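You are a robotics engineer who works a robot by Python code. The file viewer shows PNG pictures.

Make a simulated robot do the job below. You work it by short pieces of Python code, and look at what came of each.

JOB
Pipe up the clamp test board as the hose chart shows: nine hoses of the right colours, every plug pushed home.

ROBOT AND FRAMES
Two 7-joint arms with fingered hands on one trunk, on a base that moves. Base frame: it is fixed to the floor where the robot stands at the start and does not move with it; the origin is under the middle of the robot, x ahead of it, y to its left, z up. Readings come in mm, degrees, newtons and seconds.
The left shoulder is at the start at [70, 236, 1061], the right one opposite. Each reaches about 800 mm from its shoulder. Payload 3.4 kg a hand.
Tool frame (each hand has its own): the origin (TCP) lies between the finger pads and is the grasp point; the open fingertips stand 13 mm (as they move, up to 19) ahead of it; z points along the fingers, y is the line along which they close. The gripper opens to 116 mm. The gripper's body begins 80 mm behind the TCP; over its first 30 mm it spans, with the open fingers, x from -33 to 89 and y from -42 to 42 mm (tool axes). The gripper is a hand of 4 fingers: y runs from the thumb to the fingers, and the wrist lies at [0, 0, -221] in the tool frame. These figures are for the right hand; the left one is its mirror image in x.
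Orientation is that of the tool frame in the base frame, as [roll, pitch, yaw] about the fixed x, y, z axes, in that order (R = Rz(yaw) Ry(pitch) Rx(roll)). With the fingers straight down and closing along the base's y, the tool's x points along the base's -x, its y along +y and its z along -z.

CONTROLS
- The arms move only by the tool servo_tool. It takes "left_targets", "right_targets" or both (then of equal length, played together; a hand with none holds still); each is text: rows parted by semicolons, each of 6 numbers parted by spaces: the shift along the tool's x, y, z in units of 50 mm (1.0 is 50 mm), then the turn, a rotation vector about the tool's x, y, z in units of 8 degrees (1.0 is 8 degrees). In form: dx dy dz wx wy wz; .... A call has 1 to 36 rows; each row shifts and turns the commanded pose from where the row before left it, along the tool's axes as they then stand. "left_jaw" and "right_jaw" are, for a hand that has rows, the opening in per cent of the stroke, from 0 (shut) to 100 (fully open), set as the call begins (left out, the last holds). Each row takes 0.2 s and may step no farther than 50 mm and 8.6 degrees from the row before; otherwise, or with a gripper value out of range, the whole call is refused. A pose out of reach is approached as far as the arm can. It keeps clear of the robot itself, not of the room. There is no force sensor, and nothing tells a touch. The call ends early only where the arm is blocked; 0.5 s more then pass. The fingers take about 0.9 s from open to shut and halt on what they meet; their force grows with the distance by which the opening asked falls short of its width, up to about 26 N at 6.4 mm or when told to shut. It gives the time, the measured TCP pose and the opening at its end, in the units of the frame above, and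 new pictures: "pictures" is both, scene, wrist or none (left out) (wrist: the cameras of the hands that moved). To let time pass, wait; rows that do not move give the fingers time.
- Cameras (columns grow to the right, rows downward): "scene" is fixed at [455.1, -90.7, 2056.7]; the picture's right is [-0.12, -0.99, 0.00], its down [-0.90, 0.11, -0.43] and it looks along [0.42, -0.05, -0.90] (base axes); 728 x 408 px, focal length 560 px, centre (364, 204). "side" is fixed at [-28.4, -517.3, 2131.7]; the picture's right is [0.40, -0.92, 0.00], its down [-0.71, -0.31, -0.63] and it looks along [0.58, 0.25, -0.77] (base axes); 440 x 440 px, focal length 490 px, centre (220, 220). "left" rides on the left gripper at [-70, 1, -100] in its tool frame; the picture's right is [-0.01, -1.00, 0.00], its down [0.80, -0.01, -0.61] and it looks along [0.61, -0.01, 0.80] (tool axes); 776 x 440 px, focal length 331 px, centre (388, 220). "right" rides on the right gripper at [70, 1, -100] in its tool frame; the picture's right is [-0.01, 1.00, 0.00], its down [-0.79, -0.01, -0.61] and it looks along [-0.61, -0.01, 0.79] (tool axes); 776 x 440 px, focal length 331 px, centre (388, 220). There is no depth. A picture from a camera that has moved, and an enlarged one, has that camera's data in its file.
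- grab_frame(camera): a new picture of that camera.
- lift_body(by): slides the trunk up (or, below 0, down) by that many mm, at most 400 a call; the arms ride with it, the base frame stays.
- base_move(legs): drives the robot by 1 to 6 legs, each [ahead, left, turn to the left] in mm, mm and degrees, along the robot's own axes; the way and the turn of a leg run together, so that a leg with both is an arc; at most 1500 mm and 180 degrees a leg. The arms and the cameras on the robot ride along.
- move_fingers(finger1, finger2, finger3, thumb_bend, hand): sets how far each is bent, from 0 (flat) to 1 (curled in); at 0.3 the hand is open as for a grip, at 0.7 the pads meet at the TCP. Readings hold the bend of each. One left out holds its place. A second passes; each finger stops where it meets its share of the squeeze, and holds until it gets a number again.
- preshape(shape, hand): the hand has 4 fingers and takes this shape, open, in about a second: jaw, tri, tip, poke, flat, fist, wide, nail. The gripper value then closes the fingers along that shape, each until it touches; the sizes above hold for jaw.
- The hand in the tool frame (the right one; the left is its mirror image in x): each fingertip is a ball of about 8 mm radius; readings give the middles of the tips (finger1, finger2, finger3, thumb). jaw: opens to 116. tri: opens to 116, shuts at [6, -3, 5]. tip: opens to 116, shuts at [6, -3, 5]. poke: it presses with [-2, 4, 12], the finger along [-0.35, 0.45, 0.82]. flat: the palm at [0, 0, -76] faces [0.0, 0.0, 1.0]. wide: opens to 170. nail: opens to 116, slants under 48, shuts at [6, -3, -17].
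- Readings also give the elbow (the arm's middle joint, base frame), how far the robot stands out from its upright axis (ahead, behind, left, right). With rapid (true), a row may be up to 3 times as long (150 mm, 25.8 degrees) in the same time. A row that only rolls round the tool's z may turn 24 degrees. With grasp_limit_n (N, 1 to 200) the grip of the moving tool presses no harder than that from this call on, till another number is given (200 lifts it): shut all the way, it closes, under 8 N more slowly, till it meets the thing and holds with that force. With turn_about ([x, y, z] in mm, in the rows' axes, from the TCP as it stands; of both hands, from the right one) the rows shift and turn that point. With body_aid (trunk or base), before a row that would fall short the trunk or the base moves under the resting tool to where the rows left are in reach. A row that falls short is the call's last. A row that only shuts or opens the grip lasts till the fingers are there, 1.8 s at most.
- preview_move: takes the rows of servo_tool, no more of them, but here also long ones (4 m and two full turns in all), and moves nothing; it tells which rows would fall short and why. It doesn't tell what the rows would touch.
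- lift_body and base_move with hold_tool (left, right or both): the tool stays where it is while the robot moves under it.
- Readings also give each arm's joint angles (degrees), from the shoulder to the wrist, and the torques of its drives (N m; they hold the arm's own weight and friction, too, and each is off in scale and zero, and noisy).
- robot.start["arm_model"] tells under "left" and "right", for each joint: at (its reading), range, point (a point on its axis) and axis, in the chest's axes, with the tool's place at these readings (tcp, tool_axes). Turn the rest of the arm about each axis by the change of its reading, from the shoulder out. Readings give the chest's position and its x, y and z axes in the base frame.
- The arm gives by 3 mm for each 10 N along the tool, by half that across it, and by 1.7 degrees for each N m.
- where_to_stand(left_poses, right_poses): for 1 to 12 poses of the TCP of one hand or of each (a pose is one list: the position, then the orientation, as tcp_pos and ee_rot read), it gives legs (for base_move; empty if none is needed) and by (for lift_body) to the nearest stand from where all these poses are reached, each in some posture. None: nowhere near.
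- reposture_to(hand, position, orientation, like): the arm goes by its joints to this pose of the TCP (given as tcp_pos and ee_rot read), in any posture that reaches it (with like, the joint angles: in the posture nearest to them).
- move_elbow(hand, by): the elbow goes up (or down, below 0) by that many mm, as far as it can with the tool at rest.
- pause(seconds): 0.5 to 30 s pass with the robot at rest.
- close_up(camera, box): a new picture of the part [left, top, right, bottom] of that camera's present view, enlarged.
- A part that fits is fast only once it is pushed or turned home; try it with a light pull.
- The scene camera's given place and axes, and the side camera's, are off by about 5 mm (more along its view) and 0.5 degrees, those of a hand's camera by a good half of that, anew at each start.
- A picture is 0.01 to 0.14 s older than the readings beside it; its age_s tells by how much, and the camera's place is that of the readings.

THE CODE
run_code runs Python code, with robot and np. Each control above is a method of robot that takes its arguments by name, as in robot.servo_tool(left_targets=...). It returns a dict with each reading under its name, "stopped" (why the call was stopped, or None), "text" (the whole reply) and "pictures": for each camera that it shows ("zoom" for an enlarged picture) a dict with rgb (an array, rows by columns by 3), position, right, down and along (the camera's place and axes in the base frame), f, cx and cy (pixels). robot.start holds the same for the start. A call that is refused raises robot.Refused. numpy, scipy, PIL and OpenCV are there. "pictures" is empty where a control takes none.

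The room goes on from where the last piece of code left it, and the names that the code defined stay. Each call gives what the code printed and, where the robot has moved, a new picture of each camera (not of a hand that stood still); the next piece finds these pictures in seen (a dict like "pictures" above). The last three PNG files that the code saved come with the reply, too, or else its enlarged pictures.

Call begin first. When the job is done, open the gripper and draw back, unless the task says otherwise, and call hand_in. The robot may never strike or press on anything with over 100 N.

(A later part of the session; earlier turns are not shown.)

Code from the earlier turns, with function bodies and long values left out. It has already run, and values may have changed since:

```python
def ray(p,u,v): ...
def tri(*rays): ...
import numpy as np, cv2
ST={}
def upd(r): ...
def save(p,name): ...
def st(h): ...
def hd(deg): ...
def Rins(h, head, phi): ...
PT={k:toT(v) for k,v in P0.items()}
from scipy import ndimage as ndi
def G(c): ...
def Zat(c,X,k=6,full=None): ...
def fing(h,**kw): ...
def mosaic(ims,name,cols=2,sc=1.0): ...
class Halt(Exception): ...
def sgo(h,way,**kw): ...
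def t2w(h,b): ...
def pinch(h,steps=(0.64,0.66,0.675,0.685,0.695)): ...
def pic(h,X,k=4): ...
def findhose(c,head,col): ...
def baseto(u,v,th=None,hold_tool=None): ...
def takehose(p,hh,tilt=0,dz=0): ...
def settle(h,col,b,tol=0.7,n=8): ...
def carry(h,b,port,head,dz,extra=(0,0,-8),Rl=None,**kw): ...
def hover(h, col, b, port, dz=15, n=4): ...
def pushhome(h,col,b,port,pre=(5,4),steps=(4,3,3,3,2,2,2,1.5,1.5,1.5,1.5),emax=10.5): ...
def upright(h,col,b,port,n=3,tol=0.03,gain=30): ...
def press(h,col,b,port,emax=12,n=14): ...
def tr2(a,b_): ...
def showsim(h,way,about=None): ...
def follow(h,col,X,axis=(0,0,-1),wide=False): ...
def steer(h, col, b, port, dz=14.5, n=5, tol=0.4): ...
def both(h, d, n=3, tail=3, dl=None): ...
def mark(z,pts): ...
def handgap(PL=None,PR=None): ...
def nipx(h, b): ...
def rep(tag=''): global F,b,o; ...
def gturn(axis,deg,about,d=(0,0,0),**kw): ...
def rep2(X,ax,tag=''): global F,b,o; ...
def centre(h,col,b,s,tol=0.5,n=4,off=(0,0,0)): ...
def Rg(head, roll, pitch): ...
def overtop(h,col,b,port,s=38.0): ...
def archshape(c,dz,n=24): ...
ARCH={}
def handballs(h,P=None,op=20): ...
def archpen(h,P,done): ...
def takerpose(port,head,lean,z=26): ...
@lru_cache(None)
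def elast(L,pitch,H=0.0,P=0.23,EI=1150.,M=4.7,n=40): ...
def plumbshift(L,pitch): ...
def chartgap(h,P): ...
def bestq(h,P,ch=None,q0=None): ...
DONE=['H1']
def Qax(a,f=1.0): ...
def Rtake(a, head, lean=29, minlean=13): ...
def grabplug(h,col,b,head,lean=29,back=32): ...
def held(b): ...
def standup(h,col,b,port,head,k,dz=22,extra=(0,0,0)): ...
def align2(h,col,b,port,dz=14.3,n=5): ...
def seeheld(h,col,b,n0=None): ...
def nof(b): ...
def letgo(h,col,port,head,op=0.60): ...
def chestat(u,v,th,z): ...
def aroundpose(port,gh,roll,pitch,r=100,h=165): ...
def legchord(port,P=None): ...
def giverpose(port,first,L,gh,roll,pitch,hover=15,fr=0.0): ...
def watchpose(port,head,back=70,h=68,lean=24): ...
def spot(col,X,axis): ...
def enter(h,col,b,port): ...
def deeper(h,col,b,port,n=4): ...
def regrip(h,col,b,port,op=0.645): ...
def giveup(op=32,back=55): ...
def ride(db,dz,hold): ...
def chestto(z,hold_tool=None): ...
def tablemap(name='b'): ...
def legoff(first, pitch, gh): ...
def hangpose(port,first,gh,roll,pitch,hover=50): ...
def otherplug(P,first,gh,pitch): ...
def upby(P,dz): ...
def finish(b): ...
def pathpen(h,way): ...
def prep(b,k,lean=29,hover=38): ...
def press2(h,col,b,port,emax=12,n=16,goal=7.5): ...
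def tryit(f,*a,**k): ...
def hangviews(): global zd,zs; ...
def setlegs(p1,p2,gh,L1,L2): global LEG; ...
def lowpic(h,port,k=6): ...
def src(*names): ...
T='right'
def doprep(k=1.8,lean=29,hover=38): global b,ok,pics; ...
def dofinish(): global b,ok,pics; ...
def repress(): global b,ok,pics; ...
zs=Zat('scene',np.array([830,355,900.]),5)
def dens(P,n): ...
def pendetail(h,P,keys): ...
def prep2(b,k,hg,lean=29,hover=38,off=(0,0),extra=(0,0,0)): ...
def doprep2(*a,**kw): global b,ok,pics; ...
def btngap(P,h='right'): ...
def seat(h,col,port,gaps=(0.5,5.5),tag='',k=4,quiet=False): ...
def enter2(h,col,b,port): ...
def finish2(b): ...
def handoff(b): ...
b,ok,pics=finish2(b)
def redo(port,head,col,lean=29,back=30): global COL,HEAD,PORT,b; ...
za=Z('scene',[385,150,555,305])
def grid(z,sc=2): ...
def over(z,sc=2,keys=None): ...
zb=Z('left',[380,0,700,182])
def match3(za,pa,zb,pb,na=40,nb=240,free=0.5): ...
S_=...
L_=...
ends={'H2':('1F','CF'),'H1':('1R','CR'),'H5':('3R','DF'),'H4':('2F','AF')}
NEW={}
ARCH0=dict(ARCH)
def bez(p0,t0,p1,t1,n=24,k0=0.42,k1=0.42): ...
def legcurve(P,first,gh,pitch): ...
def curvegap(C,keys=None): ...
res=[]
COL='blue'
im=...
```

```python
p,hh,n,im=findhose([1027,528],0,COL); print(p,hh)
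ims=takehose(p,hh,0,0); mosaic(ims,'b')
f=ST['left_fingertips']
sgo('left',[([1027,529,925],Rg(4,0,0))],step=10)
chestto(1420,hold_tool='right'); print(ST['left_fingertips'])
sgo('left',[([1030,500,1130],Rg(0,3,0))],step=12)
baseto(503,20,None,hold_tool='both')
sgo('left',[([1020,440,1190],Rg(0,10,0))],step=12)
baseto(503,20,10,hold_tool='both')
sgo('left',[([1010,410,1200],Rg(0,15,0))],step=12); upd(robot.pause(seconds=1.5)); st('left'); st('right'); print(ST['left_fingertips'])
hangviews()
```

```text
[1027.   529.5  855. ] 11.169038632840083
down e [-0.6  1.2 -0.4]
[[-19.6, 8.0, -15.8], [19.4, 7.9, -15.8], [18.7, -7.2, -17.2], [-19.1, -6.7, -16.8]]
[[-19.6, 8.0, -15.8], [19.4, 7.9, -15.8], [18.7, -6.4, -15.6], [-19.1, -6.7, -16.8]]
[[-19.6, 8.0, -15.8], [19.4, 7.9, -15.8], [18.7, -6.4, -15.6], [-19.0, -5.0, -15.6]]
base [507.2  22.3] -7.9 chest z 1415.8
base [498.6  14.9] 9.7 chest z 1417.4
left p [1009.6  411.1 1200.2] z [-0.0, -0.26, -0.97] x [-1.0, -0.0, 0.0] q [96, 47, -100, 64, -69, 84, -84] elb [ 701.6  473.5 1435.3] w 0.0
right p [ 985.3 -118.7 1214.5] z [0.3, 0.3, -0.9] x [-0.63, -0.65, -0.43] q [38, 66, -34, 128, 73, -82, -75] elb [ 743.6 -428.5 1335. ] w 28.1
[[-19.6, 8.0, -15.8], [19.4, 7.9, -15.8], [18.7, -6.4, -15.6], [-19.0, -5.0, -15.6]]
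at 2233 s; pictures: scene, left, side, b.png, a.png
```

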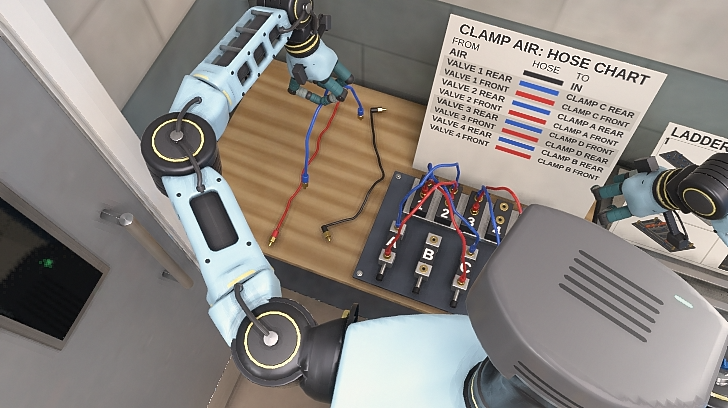

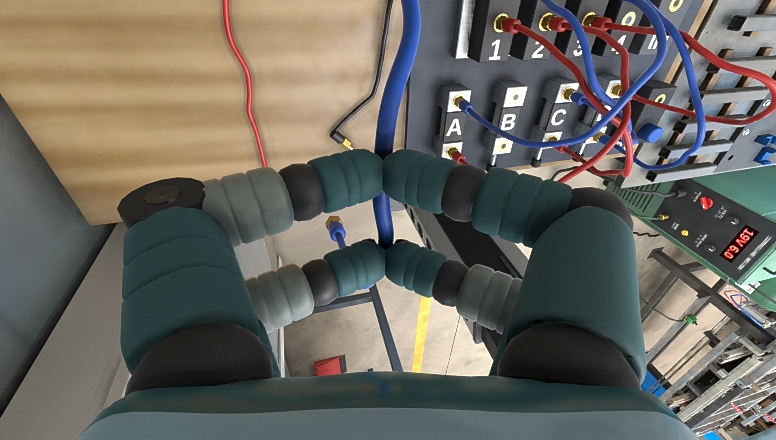

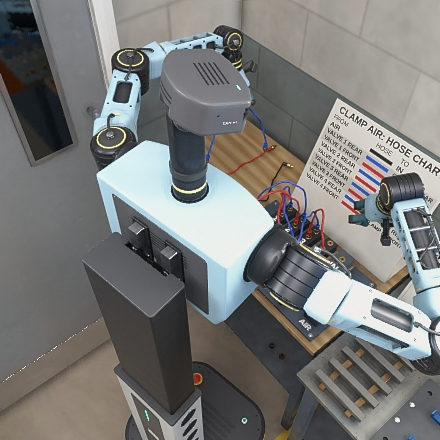

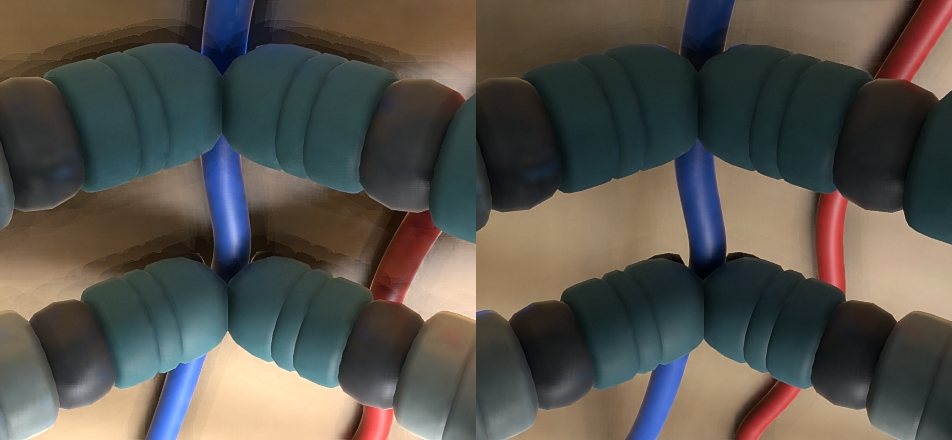

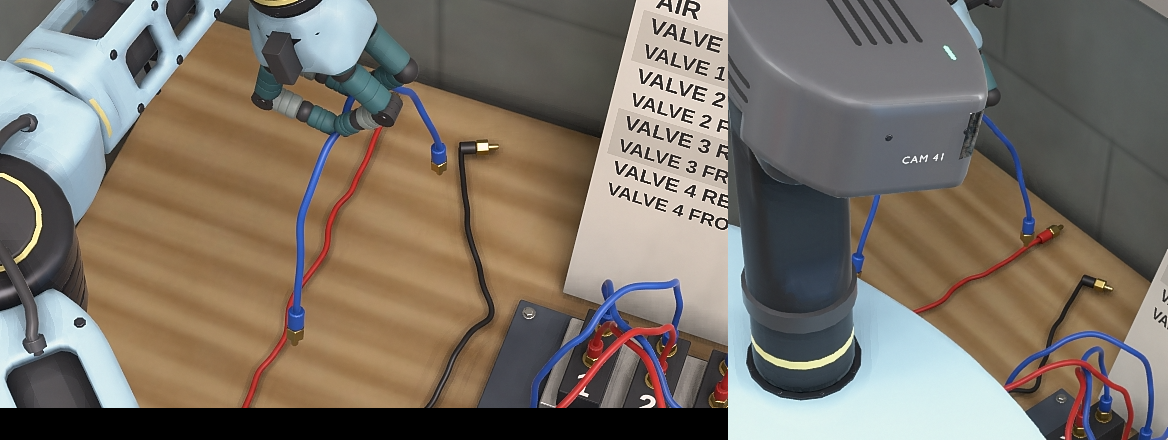

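```python
zl=G('left')
setlegs(tr2((438,147),(1029,219)), tr2((296,309),(858,256)),0,206,166); print(tri(ray(zs,296,309),ray(zl,338,236)),tr2((296,309),(858,256)))
print(DONE)
for gh in (-60,-45,-30,-15):
    for roll in (10,25,40):
        PL=hangpose('4R',True,gh,roll,0,38)
        print(gh,roll,PL[0],'other',otherplug(PL,True,gh,0).round(),'hg',[handgap(PL,takerpose('4R',h_,29,60))[0] for h_ in (70,80)],'hand',min(archpen('left',PL,DONE).values()),'far',curvegap(legcurve(PL,True,gh,0))[-2:],'near',curvegap(legcurve(PL,False,gh,0)),'q',bestq('left',PL)[0],chartgap('left',PL))
for h_ in (60,70,80,90):PR=takerpose('4R',h_,29);print(h_,archpen('right',PR,DONE),chartgap('right',PR),bestq('right',PR)[:2],min(archpen('right',watchpose('4R',h_),DONE).values()))
```

```text
[[76.0, -33.0, -163.0], [-92.0, 10.0, -129.0]] [1.1 1.1] [0.5 0.5]
(array([ 897.7,  423. , 1085.7]), [0.13802529676274994, 0.1380252967628339]) (array([ 898.3,  424. , 1083.1]), [0.5441905277380285, 0.544190527737864])
['H1', 'H2', 'H3', 'H4', 'H6', 'H5']
-60 10 [1039.3  122.8 1128.4] other [990. 233. 984.] hg [100.0, 103.0] hand 51 far [41, 47] near [12, 26, 6, 40, 104, 105] q 21 96
-60 25 [1036.7  121.3 1129.3] other [990. 233. 984.] hg [105.0, 107.0] hand 48 far [41, 47] near [12, 26, 6, 40, 104, 105] q -15 87
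-60 40 [1034.4  120.  1131. ] other [990. 233. 984.] hg [107.0, 108.0] hand 45 far [41, 47] near [12, 26, 6, 40, 104, 105] q -43 49
-45 10 [1013.2  113.8 1128.4] other [937. 208. 984.] hg [94.0, 98.0] hand 48 far [36, 46] near [29, 19, 14, 0, 93, 93] q 30 126
-45 25 [1011.1  111.7 1129.3] other [937. 208. 984.] hg [100.0, 103.0] hand 38 far [36, 46] near [29, 19, 14, 0, 93, 93] q 25 118
-45 40 [1009.2  109.8 1131. ] other [937. 208. 984.] hg [102.0, 105.0] hand 29 far [36, 46] near [29, 19, 14, 0, 93, 93] q -10 94
-30 10 [ 990.3   98.4 1128.4] other [893. 170. 984.] hg [83.0, 92.0] hand 53 far [30, 46] near [29, 10, 67, 32, 85, 77] q 35 153
-30 25 [ 988.8   95.8 1129.3] other [893. 170. 984.] hg [94.0, 99.0] hand 37 far [30, 46] near [29, 10, 67, 32, 85, 77] q 37 140
-30 40 [ 987.5   93.5 1131. ] other [893. 170. 984.] hg [97.0, 101.0] hand 21 far [30, 46] near [29, 10, 67, 32, 85, 77] q 33 126
-15 10 [ 972.3   77.5 1128.4] other [859. 121. 984.] hg [65.0, 77.0] hand 48 far [23, 46] near [45, 12, 110, 81, 72, 62] q 36 168
-15 25 [ 971.5   74.6 1129.3] other [859. 121. 984.] hg [77.0, 89.0] hand 48 far [23, 46] near [45, 12, 110, 81, 72, 62] q 42 160
-15 40 [ 970.8   72.1 1131. ] other [859. 121. 984.] hg [90.0, 95.0] hand 33 far [23, 46] near [45, 12, 110, 81, 72, 62] q 46 150
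60 {'H1': 58, 'H2': 114, 'H3': 100, 'H4': 95, 'H6': 33, 'H5': 42} 40 (52, [37, 30, -61, 73, 56, -46, -107]) 12
70 {'H1': 69, 'H2': 125, 'H3': 103, 'H4': 101, 'H6': 31, 'H5': 45} 32 (46, [39, 28, -61, 67, 66, -48, -125]) 29
80 {'H1': 75, 'H2': 137, 'H3': 107, 'H4': 105, 'H6': 36, 'H5': 49} 20 (30, [45, 27, -67, 60, 79, -49, -141]) 45
90 {'H1': 83, 'H2': 143, 'H3': 110, 'H4': 108, 'H6': 46, 'H5': 52} 9 (13, [47, 23, -67, 51, 86, -55, -158]) 62
at 2235 s; pictures: none, as the robot has not moved
```

```python
def colpose(X,gh,roll,pitch,z):
    R=Rg(gh,roll,pitch);o=R@np.array([19.,0,-12])+legoff(False,pitch,gh)[0];return np.array([X[0]-o[0],X[1]-o[1],z]),R
PD=colpose((977,106),-50,10,10,1140);PH=upby(PD,175)
for dz in (0,40,80,120,175):
    P=upby(PD,dz);print(dz,P[0],'near',curvegap(legcurve(P,False,-50,10)),'far',curvegap(legcurve(P,True,-50,10))[-2:],otherplug(P,False,-50,10).round(),'hand',min(archpen('left',P,DONE).values()),chartgap('left',P),bestq('left',P)[0])
PR=(np.array([955,-190,1170.]),Rins('right',55,25));showsim('right',[PR]);print([handgap(upby(PD,dz),PR) for dz in (0,90,175)])
way=[(np.array([985,380,1320.]),Rg(-20,12,5)),PH];showsim('left',way+[PD])
sgo('right',[PR]);sgo('left',way,step=18,astep=4);upd(robot.pause(seconds=2.5));st('left')
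X=np.array([985,80,1130.]);zs=Zat('scene',X,3);zd=Zat('side',X,4);mosaic([zs,zd],'a')
```

```text
0 [1040.5   11.8 1140. ] near [48, 65, 78, 47, 24, 10] far [82, 126] [1080.  -93.  973.] hand 52 107 15
40 [1040.5   11.8 1180. ] near [39, 54, 75, 43, 38, 21] far [112, 155] [1080.  -93. 1013.] hand 89 120 16
80 [1040.5   11.8 1220. ] near [30, 43, 71, 39, 49, 32] far [131, 173] [1080.  -93. 1053.] hand 128 134 16
120 [1040.5   11.8 1260. ] near [36, 40, 68, 47, 60, 44] far [139, 182] [1080.  -93. 1093.] hand 167 147 15
175 [1040.5   11.8 1315. ] near [78, 72, 87, 80, 88, 82] far [151, 197] [1080.  -93. 1148.] hand 221 179 12
right q [21, 93, -31, 129, 89, -55, -99] margin 15 err 0 elb [ 679. -468. 1426.] wr [ 901. -267. 1371.] | every row is in reach
[(130.0, 11, 25), (152.0, 11, 23), (165.0, 11, 9)]
left q [87, -8, -100, 44, -73, 73, -102] margin 13 err 0 elb [ 803.  244. 1399.] wr [1046.   66. 1355.] | every row is in reach
left p [1039.4   13.9 1315.2] z [-0.02, -0.24, -0.97] x [-0.63, 0.75, -0.18] q [104, -8, -90, 42, -68, 90, -99] elb [ 796.4  242.  1478.8] w 0.0
at 2248 s; pictures: scene, right, left, side, a.png
```

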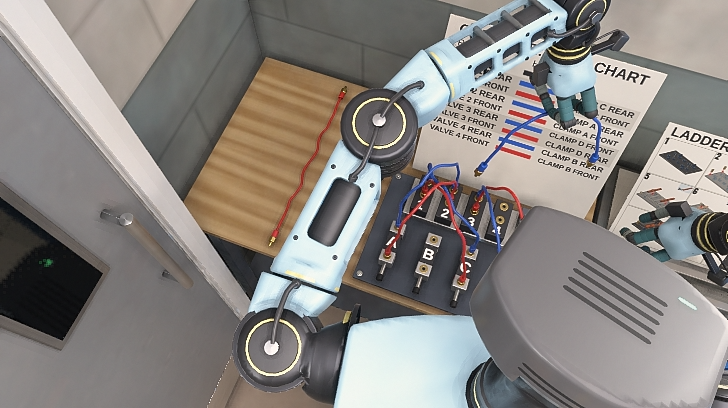

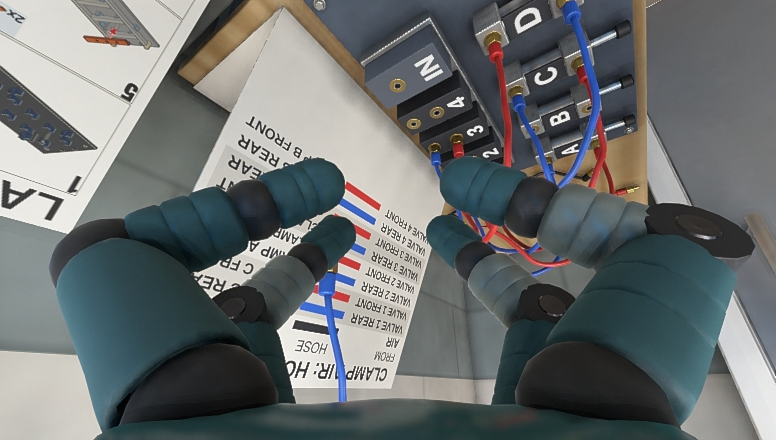

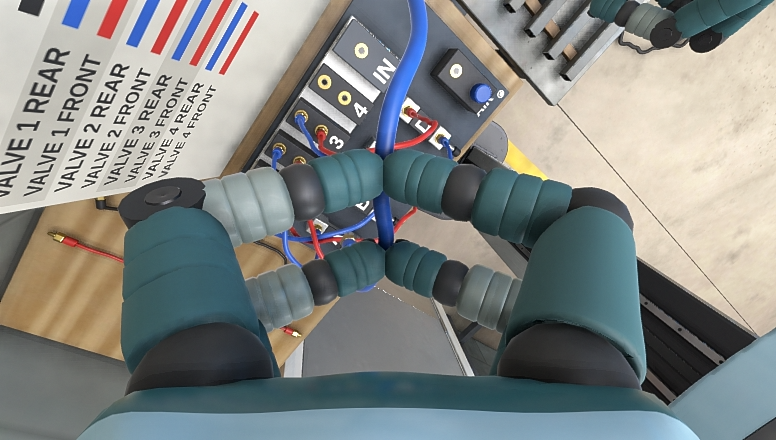

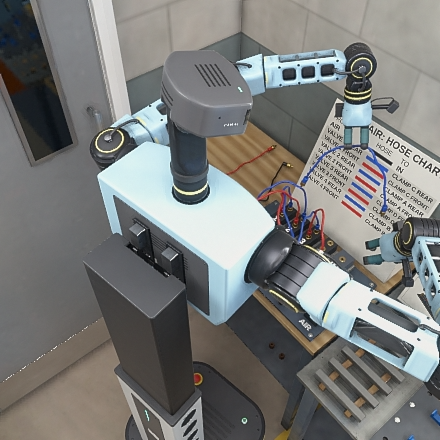

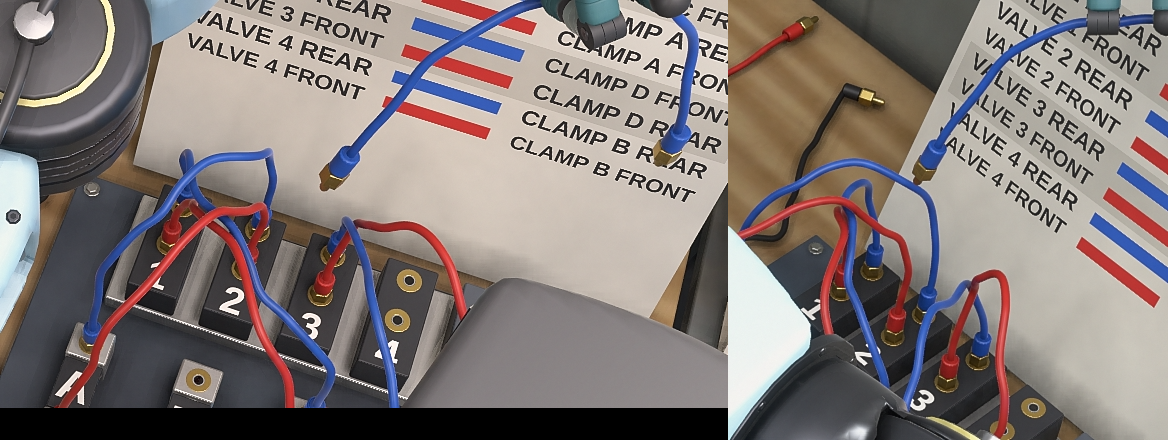

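```python
top=tr2((350,152),(937,143));tip=tr2((324,188),(920,181));print(top,tip)
col_=np.array([[tip[0][0],tip[0][1],z] for z in range(980,1150,5)]);print(curvegap(col_))
if min(curvegap(col_))>12:
    sgo('left',[PD],step=8);upd(robot.pause(seconds=1.0));st('left')
X=np.array([985,80,1030.]);zs=Zat('scene',X,3);zd=Zat('side',X,4);mosaic([zs,zd],'a')
```

```text
(array([ 981.5,  100.3, 1190.4]), [0.0762505334391729, 0.07625053343919411]) (array([ 978. ,  106.9, 1149.1]), [1.40556834505085, 1.4055683450511613])
[32, 42, 68, 39, 51, 33]
left p [1039.9   12.3 1139.1] z [-0.03, -0.24, -0.97] x [-0.63, 0.75, -0.17] q [87, -7, -98, 46, -75, 74, -100] elb [ 801.7  246.3 1396.9] w 0.0
at 2258 s; pictures: scene, left, side, a.png
```

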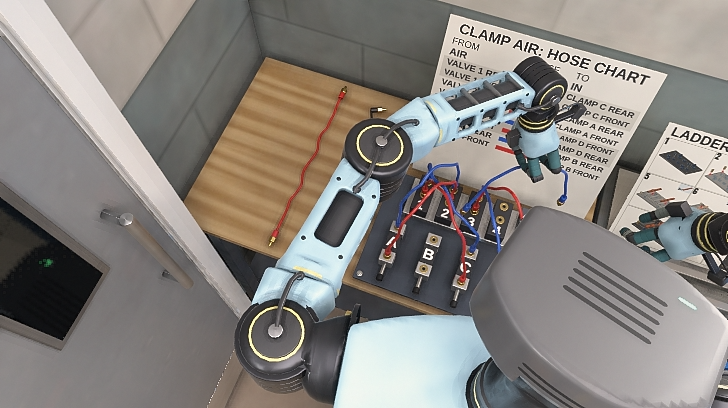

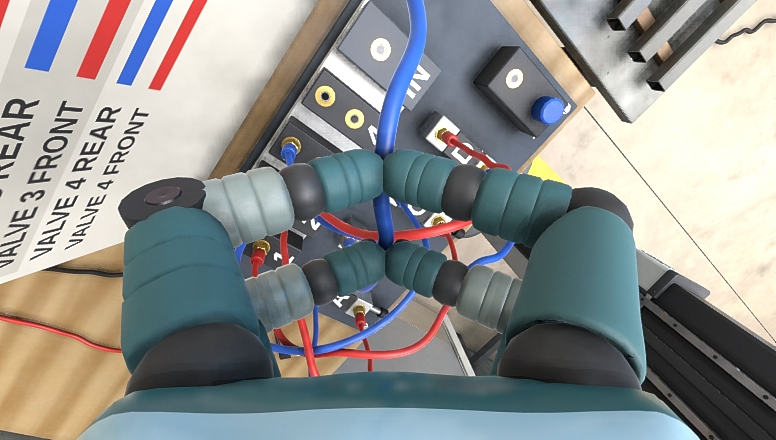

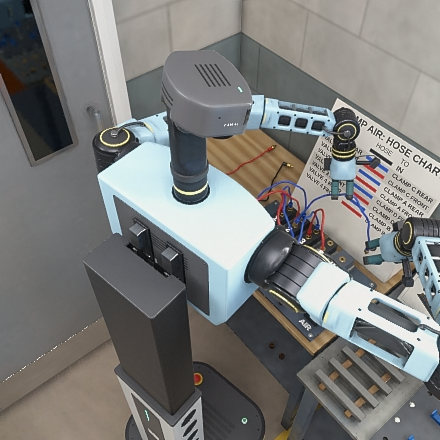

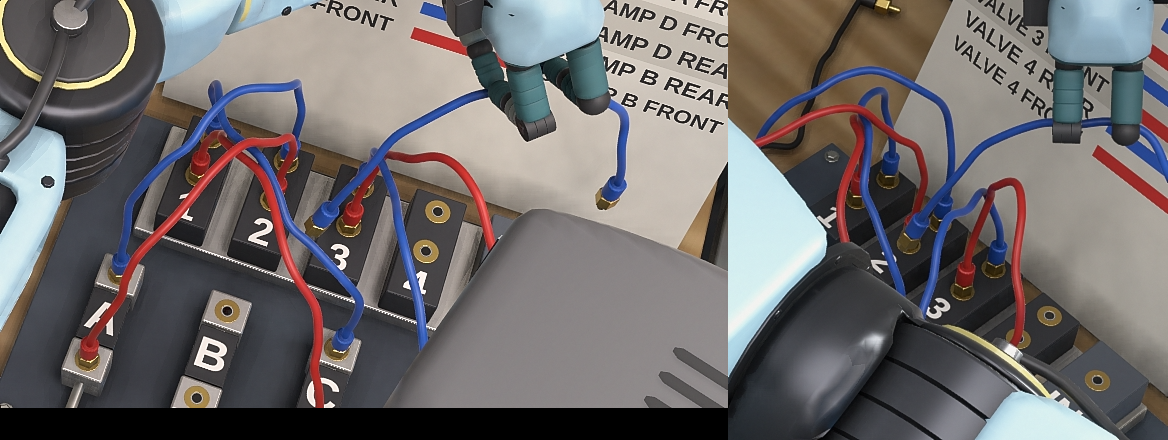

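```python
PORT='4R';HEAD=76;GH=-42
PL=hangpose(PORT,True,GH,15,4,44);print(PL[0]);showsim('left',[PL])
sgo('left',[PL],step=6,astep=2);upd(robot.pause(seconds=1.0))
X=np.array([985,80,1030.]);zs=Zat('scene',X,3);zd=Zat('side',X,4);mosaic([zs,zd],'b')
W=watchpose(PORT,HEAD,66,66)
way=[(np.array([1015,-150,1060]),Rins('right',68,24)),W]
showsim('right',way); print(pathpen('right',way), handgap(PR=W),[chartgap('right',w) for w in way])
sgo('right',way,step=15,astep=4); st('right')
b=spot(COL,PT[PORT]+[0,0,44],legoff(True,4,GH)[1]); print(b['txt']); mosaic([b['pic'],pic(T,PT[PORT]+[0,0,60],1.6)],'a')
```

```text
[1006.8  113.  1129.6]
left q [87, 13, -99, 65, -73, 76, -94] margin 20 err 0 elb [ 792.  343. 1397.] wr [1034.  166. 1343.] | every row is in reach
right q [33, 37, -50, 80, 65, -63, -131] margin 18 err 0 elb [ 775. -325. 1238.] wr [1018. -151. 1176.] | every row is in reach
[99, 38] (140.0, 11, 9) [112, 54]
right p [1039.6  -64.4  973.9] z [0.1, 0.4, -0.91] x [-0.23, -0.88, -0.41] q [33, 38, -50, 81, 65, -62, -130] elb [ 771.8 -327.2 1240.9] w 28.1
  settled amp 0.4 after 0 s 30.3 n -68.4 y -4.8 phi 26.0 yaw -0.5 fit 189/228 sc 0.86
  plug at [ 5.4 -0.8 33.7] [-0.003, -0.034, -0.999] tilt 1.9
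s 30.3 n -68.4 y -4.8 phi 26.0 yaw -0.5 fit 189/228 sc 0.86
at 2271 s; pictures: scene, right, left, side, b.png, a.png
```

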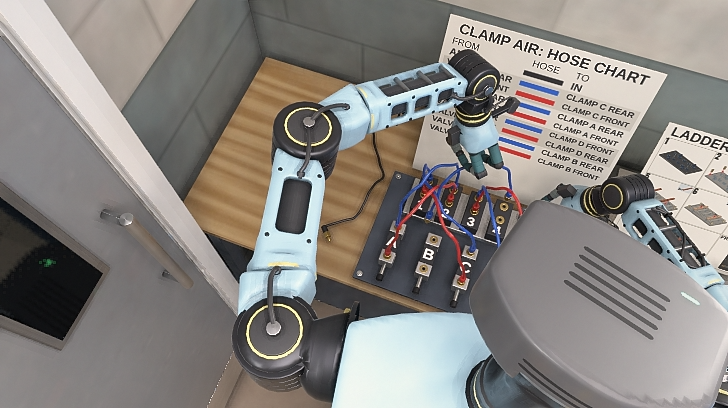

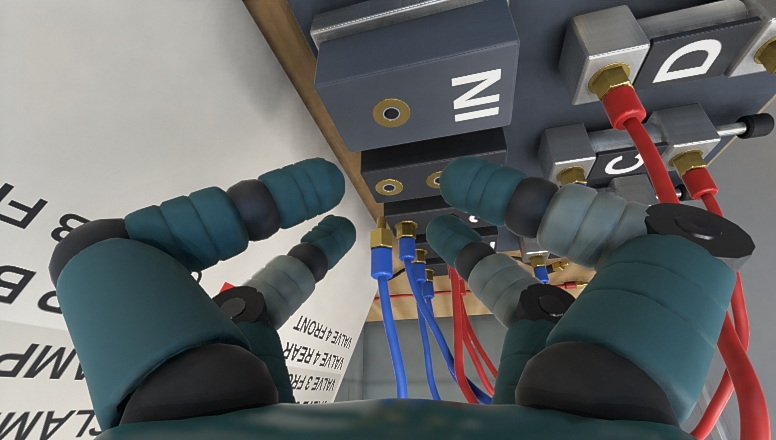

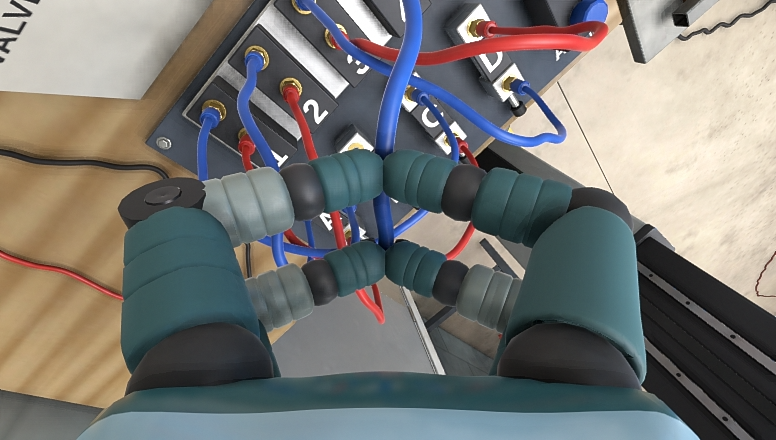

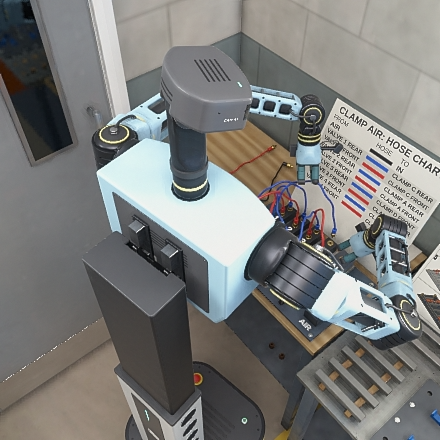

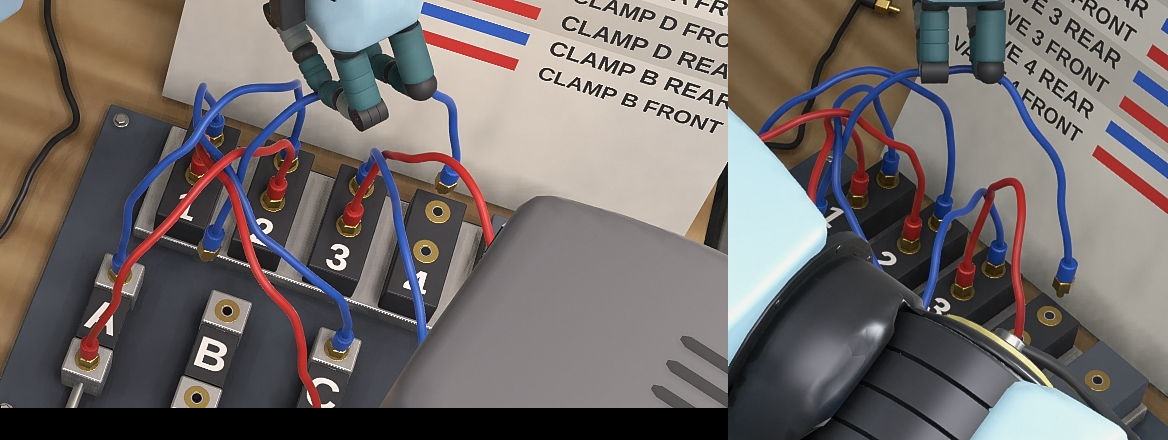

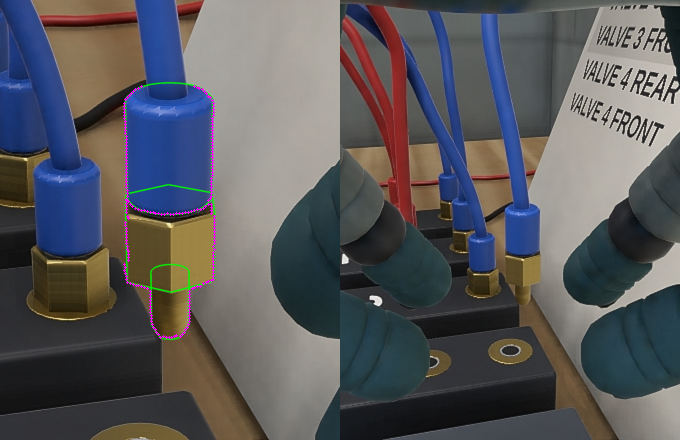

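```python
doprep2(1.7,HEAD,hover=36,off=(3,0),extra=(9,-7,3))
```

```text
handgap (104.0, 13, 9) arches {'H1': 80, 'H2': 133, 'H3': 105, 'H4': 103, 'H6': 37, 'H5': 45}
  settled amp 0.4 after 0 s 20.2 n -32.2 y -0.4 phi 28.4 yaw 0.3 fit 219/276 sc 0.87
  centred s 22.5 n 0.9 y 0.0 phi 27.6 yaw -0.2 fit 264/314 sc 0.80
tips [[-19.5, 13.6, 4.7], [-19.5, -11.1, 6.1]]
  pinched s 23.3 n -1.5 y 1.0 phi 30.0 yaw -3.1 fit 209/254
Traceback (most recent call last):
  File "code263", line 1, in <module>
    doprep2(1.7,HEAD,hover=36,off=(3,0),extra=(9,-7,3))
    ~~~~~~~^^^^^^^^^^^^^^^^^^^^^^^^^^^^^^^^^^^^^^^^^^^^
  File "code231", line 12, in doprep2
    b,ok,pics=prep2(b,*a,**kw); print('ok',ok); mosaic(pics,'a',4)
              ~~~~~^^^^^^^^^^^
  File "code231", line 7, in prep2
    b=standup(T,COL,b,PORT,HEAD,k,extra=extra);globals()['b']=b
ValueError: setting an array element with a sequence. The requested array has an inhomogeneous shape after 2 dimensions. The detected shape was (2, 3) + inhomogeneous part.
at 2281 s; pictures: scene, right, side, 4904_zoom.png, 4907_zoom.png, 4912_zoom.png
```

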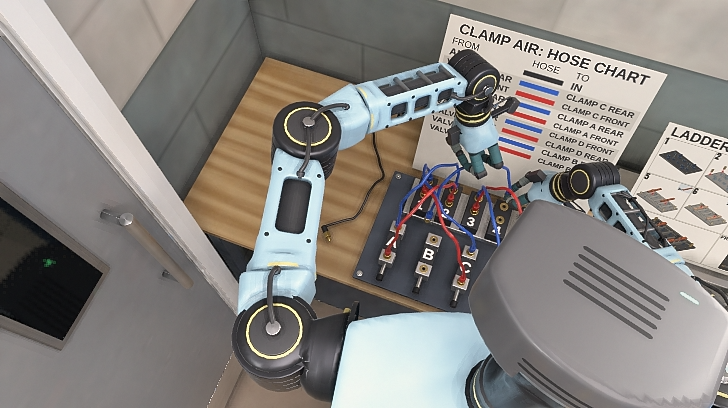

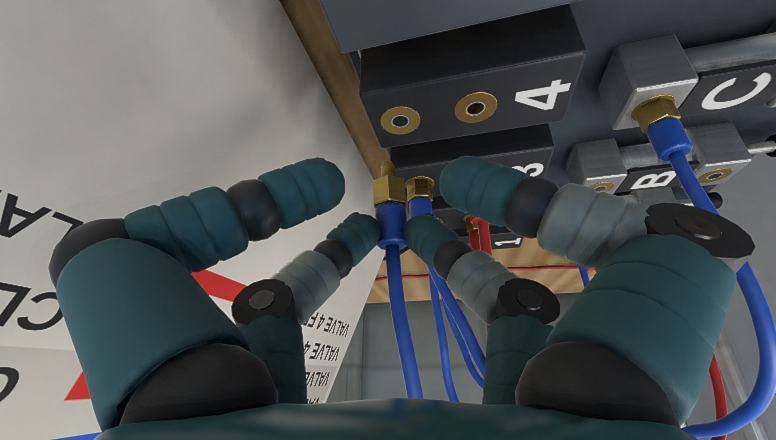

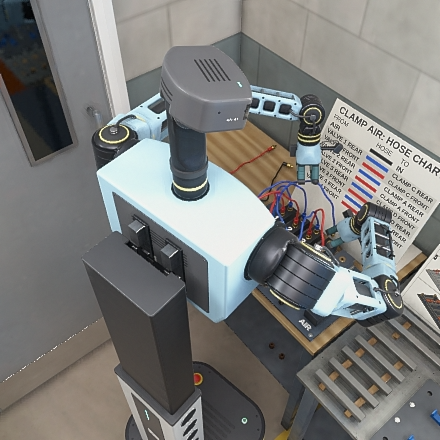

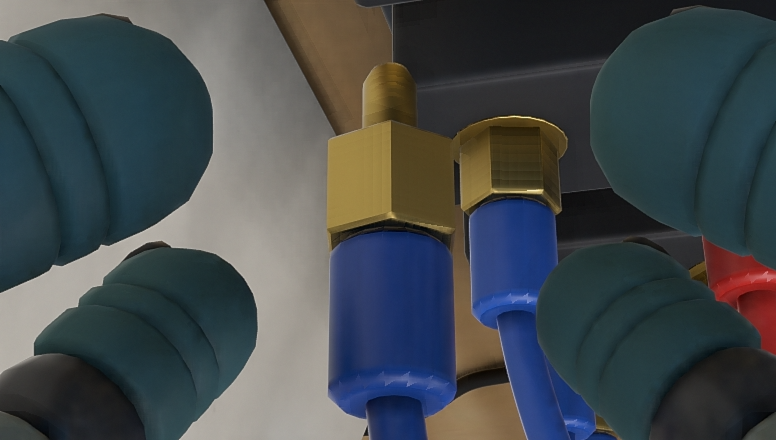

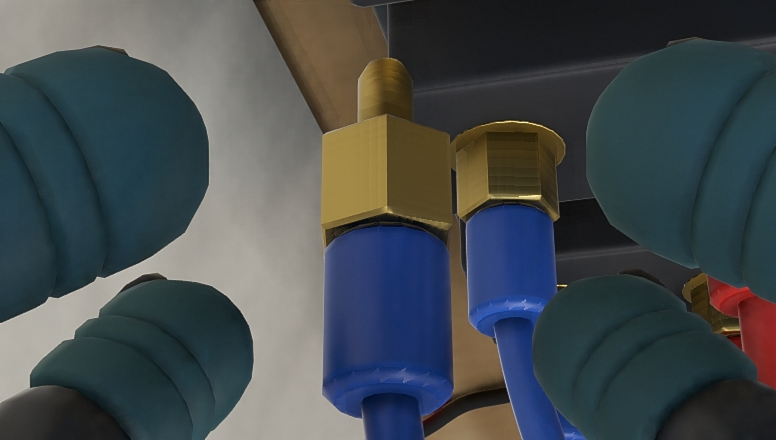

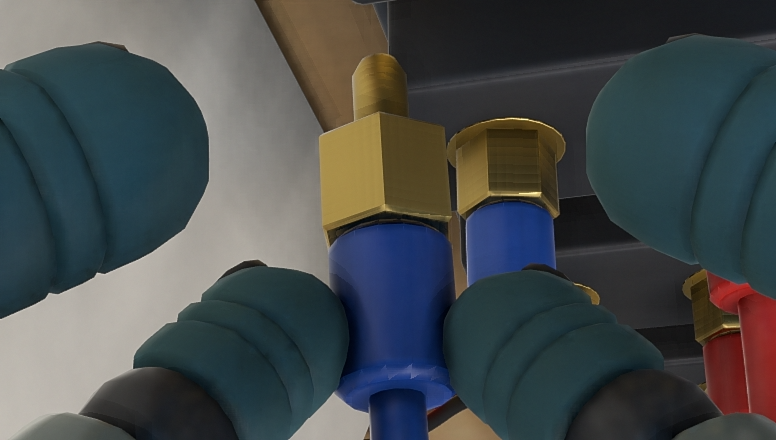

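```python
src('placepose','Rfor','nominal','go2','rows2','pinch')
import subprocess
print(subprocess.run("grep -n 'PH *=' lib*.py | cut -c1-160",shell=True,capture_output=True,text=True).stdout)
b=seeheld(T,COL,b);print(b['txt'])
```

```text
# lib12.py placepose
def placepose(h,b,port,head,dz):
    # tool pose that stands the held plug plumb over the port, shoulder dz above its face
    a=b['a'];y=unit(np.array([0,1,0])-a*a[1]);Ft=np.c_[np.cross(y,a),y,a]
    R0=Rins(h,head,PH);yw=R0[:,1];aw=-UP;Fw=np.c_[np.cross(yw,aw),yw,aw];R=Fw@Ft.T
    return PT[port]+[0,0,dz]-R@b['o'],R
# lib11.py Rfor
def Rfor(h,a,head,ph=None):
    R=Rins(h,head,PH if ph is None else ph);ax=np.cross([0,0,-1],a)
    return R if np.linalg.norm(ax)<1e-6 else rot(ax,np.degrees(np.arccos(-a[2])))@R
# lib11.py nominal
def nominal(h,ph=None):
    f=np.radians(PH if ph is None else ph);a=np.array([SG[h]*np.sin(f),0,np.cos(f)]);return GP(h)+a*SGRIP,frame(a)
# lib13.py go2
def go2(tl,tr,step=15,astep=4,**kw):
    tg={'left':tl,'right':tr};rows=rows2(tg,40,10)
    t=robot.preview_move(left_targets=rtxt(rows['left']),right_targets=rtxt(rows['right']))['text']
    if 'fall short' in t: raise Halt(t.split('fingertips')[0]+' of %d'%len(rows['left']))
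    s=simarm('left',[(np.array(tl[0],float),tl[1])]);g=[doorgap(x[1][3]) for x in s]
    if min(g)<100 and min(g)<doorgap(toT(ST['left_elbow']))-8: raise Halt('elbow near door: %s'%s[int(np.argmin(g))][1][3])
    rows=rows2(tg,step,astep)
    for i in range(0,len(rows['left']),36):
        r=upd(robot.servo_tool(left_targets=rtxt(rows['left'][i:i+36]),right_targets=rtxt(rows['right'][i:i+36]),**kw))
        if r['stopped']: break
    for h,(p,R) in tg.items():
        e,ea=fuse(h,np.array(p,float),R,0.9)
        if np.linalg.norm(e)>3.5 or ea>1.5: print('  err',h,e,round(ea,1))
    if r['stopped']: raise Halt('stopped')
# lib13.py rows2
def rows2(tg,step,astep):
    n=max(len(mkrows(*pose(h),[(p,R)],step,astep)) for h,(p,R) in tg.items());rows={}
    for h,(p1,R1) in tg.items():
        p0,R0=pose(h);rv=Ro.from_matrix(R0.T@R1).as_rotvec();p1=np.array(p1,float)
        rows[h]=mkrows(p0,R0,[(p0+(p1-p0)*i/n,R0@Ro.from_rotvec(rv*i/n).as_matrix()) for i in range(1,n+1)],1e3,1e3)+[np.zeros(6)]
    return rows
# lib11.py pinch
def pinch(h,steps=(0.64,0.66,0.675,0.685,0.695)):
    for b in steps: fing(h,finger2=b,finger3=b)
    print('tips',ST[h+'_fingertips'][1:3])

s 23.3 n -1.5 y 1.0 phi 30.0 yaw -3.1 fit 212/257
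at 2281 s; pictures: 4914_zoom.png
```

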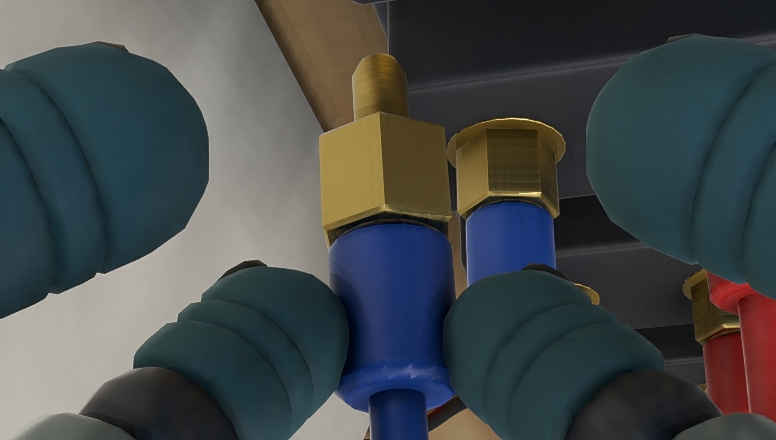

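```python
PH=29
def repinch(off=(0,0,0)):
    global b
    fing(T,finger2=0.62,finger3=0.62);upd(robot.pause(seconds=1.0));o,F=t2w(T,b);b=follow(T,COL,o,F[:,2]);b=settle(T,COL,b);b=centre(T,COL,b,23.0,off=off)
    ST['n0']=nof(b);pinch(T,(0.65,0.665,0.678));upd(robot.pause(seconds=1.2));b=seeheld(T,COL,b);print('  pinched',b['txt'])
def goon(k=1.7,extra=(0,0,0)):
    global b,ok
    try:
        b=standup(T,COL,b,PORT,HEAD,k,extra=extra);b,ok=align2(T,COL,b,PORT);print('ok',ok);mosaic([b['pic'],pic(T,PT[PORT]+[0,0,15],3),pic(T,PT[PORT]+[0,0,40],1.6)],'a',3)
    except Halt as e:
        ok=False;print('HALT',e);mosaic([pic(T,PT[PORT]+[0,0,35],3),pic(T,PT[PORT]+[0,0,35],1.5)],'a')
repinch(off=(-0.6,0,0.3))
if abs(nof(b)-0.9)<1.8: goon(1.7,(9,-7,3))
else: save(b['pic'],'a')
```

```text
settled amp 0.2 after 0 s 22.7 n 0.1 y 0.6 phi 31.0 yaw -3.1 fit 276/329 sc 0.84
  centred s 23.0 n 1.3 y 0.1 phi 30.4 yaw -2.9 fit 261/328 sc 0.80
tips [[-19.4, 13.1, 3.8], [-19.2, -12.8, 5.3]]
  pinched s 22.7 n 1.7 y 0.4 phi 31.0 yaw -2.7 fit 223/278
  shift [ 3.3 -7.4  2.3] handgap (98.0, 13, 9) arches {'H1': 77, 'H2': 133, 'H3': 104, 'H4': 101, 'H6': 34, 'H5': 44}
  stood s 22.7 n 1.8 y 0.4 phi 29.6 yaw -2.3 fit 228/281 [-0.002, 0.029, -1.0]
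   s 22.7 n 1.8 y 0.4 phi 29.6 yaw -2.3 fit 228/279 | tip [ 0.3  1.1 10. ] axis [-0.002, 0.029] 120
   s 22.6 n 2.2 y 0.3 phi 28.8 yaw -2.0 fit 218/277 | tip [0.2 0.6 4.7] axis [-0.002, 0.04] 107
   s 22.6 n 2.1 y 0.3 phi 28.3 yaw -1.9 fit 229/277 | tip [-0.1  0.5  3.8] axis [0.001, 0.007] 106
ok True
at 2299 s; pictures: scene, right, left, side, a.png
```

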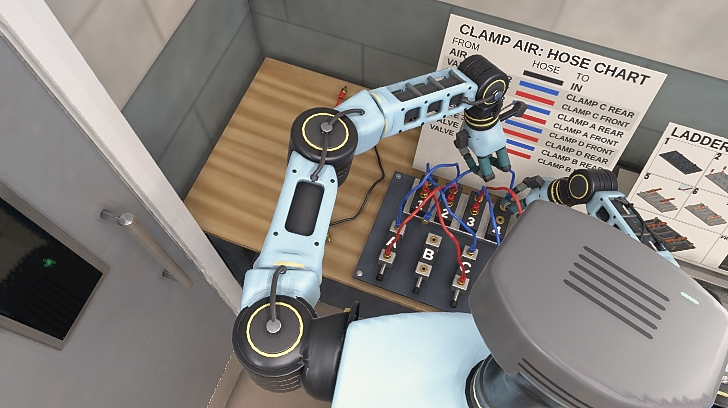

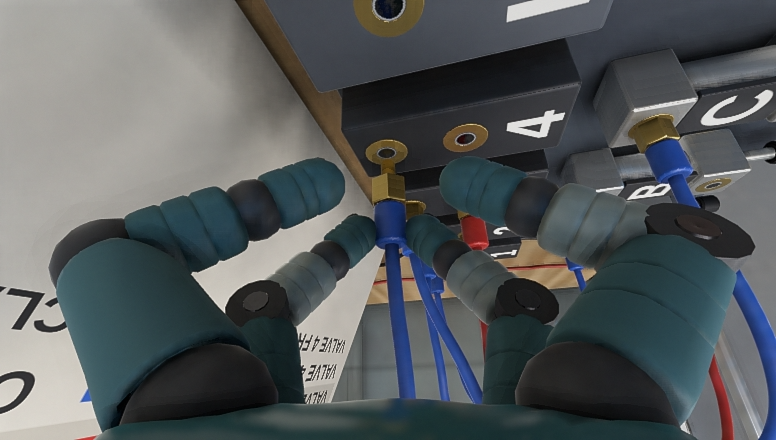

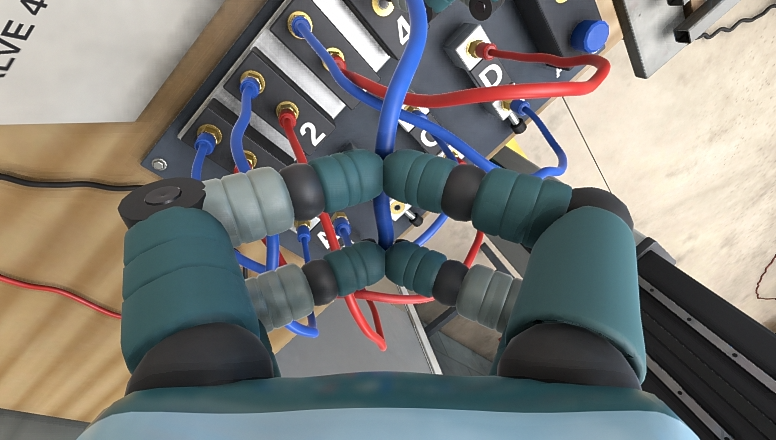

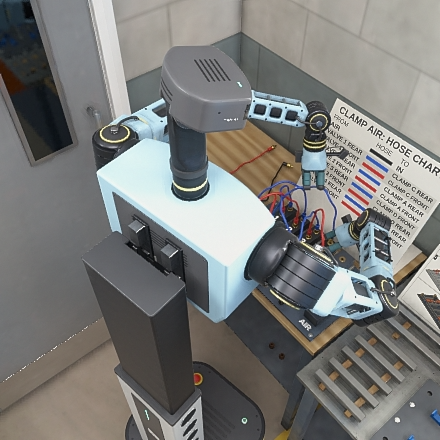

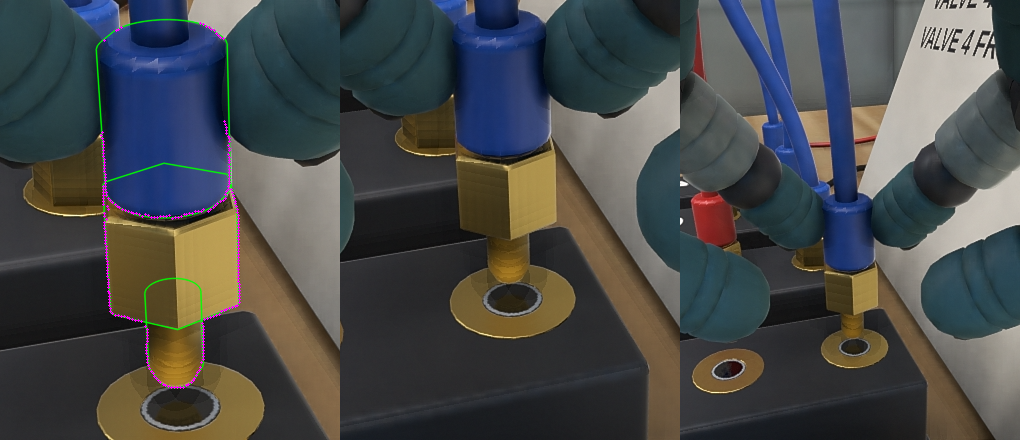

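```python
dofinish()
```

```text
in s 23.0 n 0.3 y 0.3 fit 200/248 gap 8.4 lat 0.8 [-0.036, -0.1] 106 e [-0.1  1.7 -0.2] [[11.6, 4.6], [-12.8, 5.3]]
 in s 23.7 n -0.5 y 0.6 fit 151/234 gap 7.8 lat 1.4 [0.007, -0.073] 99 e [ 0.4 -0.2 -0.2] [[12.0, 5.9], [-11.7, 6.0]]
 in s 23.1 n 0.2 y 0.3 fit 180/240 gap 7.2 lat 1.0 [-0.005, -0.016] 93 e [0.5 0.  0.9] [[12.0, 5.9], [-11.7, 6.0]]
 in s 22.9 n 0.3 y 0.4 fit 171/236 gap 5.7 lat 1.0 [-0.007, -0.011] 88 e [-1.   0.6  2.5] [[12.0, 5.9], [-11.7, 6.0]]
 deeper s 22.1 n 0.5 y 0.5 fit 177/235 gap 5.1 lat 1.3 [-0.019, -0.038] 87 e [-0.6  1.   2.5] [[12.0, 5.9], [-11.7, 6.0]]
 deeper s 21.9 n -0.7 y 0.5 fit 177/227 gap 4.5 lat 0.7 [-0.017, -0.016] 86 e [0.3 0.8 4.8] [[12.0, 5.9], [-11.7, 6.0]]
 deeper s 16.3 n 0.4 y 0.3 fit 151/174 gap 4.4 lat 0.7 [0.003, 0.019] 84 e [-1.2  0.7 -0. ] [[8.8, 5.3], [-9.3, 5.7]]
 over s 35.6 n 3.0 y 0.8 fit 197/303 gap 5.1 lat 1.5 [0.022, 0.014] 85 e [0.  0.1 0.1] [[10.4, 5.2], [-9.7, 4.9]]
-3.0 s 34.2 n 4.0 y 0.3 fit 226/280 gap 5.2 lat 2.3 [0.006, 0.018] 84 e [1.6 0.6 3.4] [[9.1, 6.4], [-9.7, 4.9]]
-3.0 s 32.1 n 5.2 y 0.5 fit 231/281 gap 4.8 lat 3.2 [0.018, 0.026] 84 e [ 1.  -0.6  3.2] [[9.2, 3.6], [-9.5, 2.6]]
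-3.0 s 34.2 n 4.7 y 1.9 fit 192/236 gap 2.0 lat 0.5 [0.041, 0.047] 82 e [1.9 0.7 4.3] [[11.0, 6.3], [-6.1, 6.3]]
-3.0 s 33.2 n 4.6 y 1.9 fit 217/272 gap 0.1 lat 1.5 [0.01, 0.001] 82 e [1.3 1.6 5.2] [[11.0, 6.3], [-7.7, 5.3]]
-2.0 s 33.0 n 4.9 y 2.1 fit 212/269 gap 0.1 lat 2.6 [0.011, 0.0] 82 e [1.7 0.7 8.4] [[11.0, 6.3], [-7.7, 5.3]]
ok True
at 2326 s; pictures: scene, right, left, side, a.png
```

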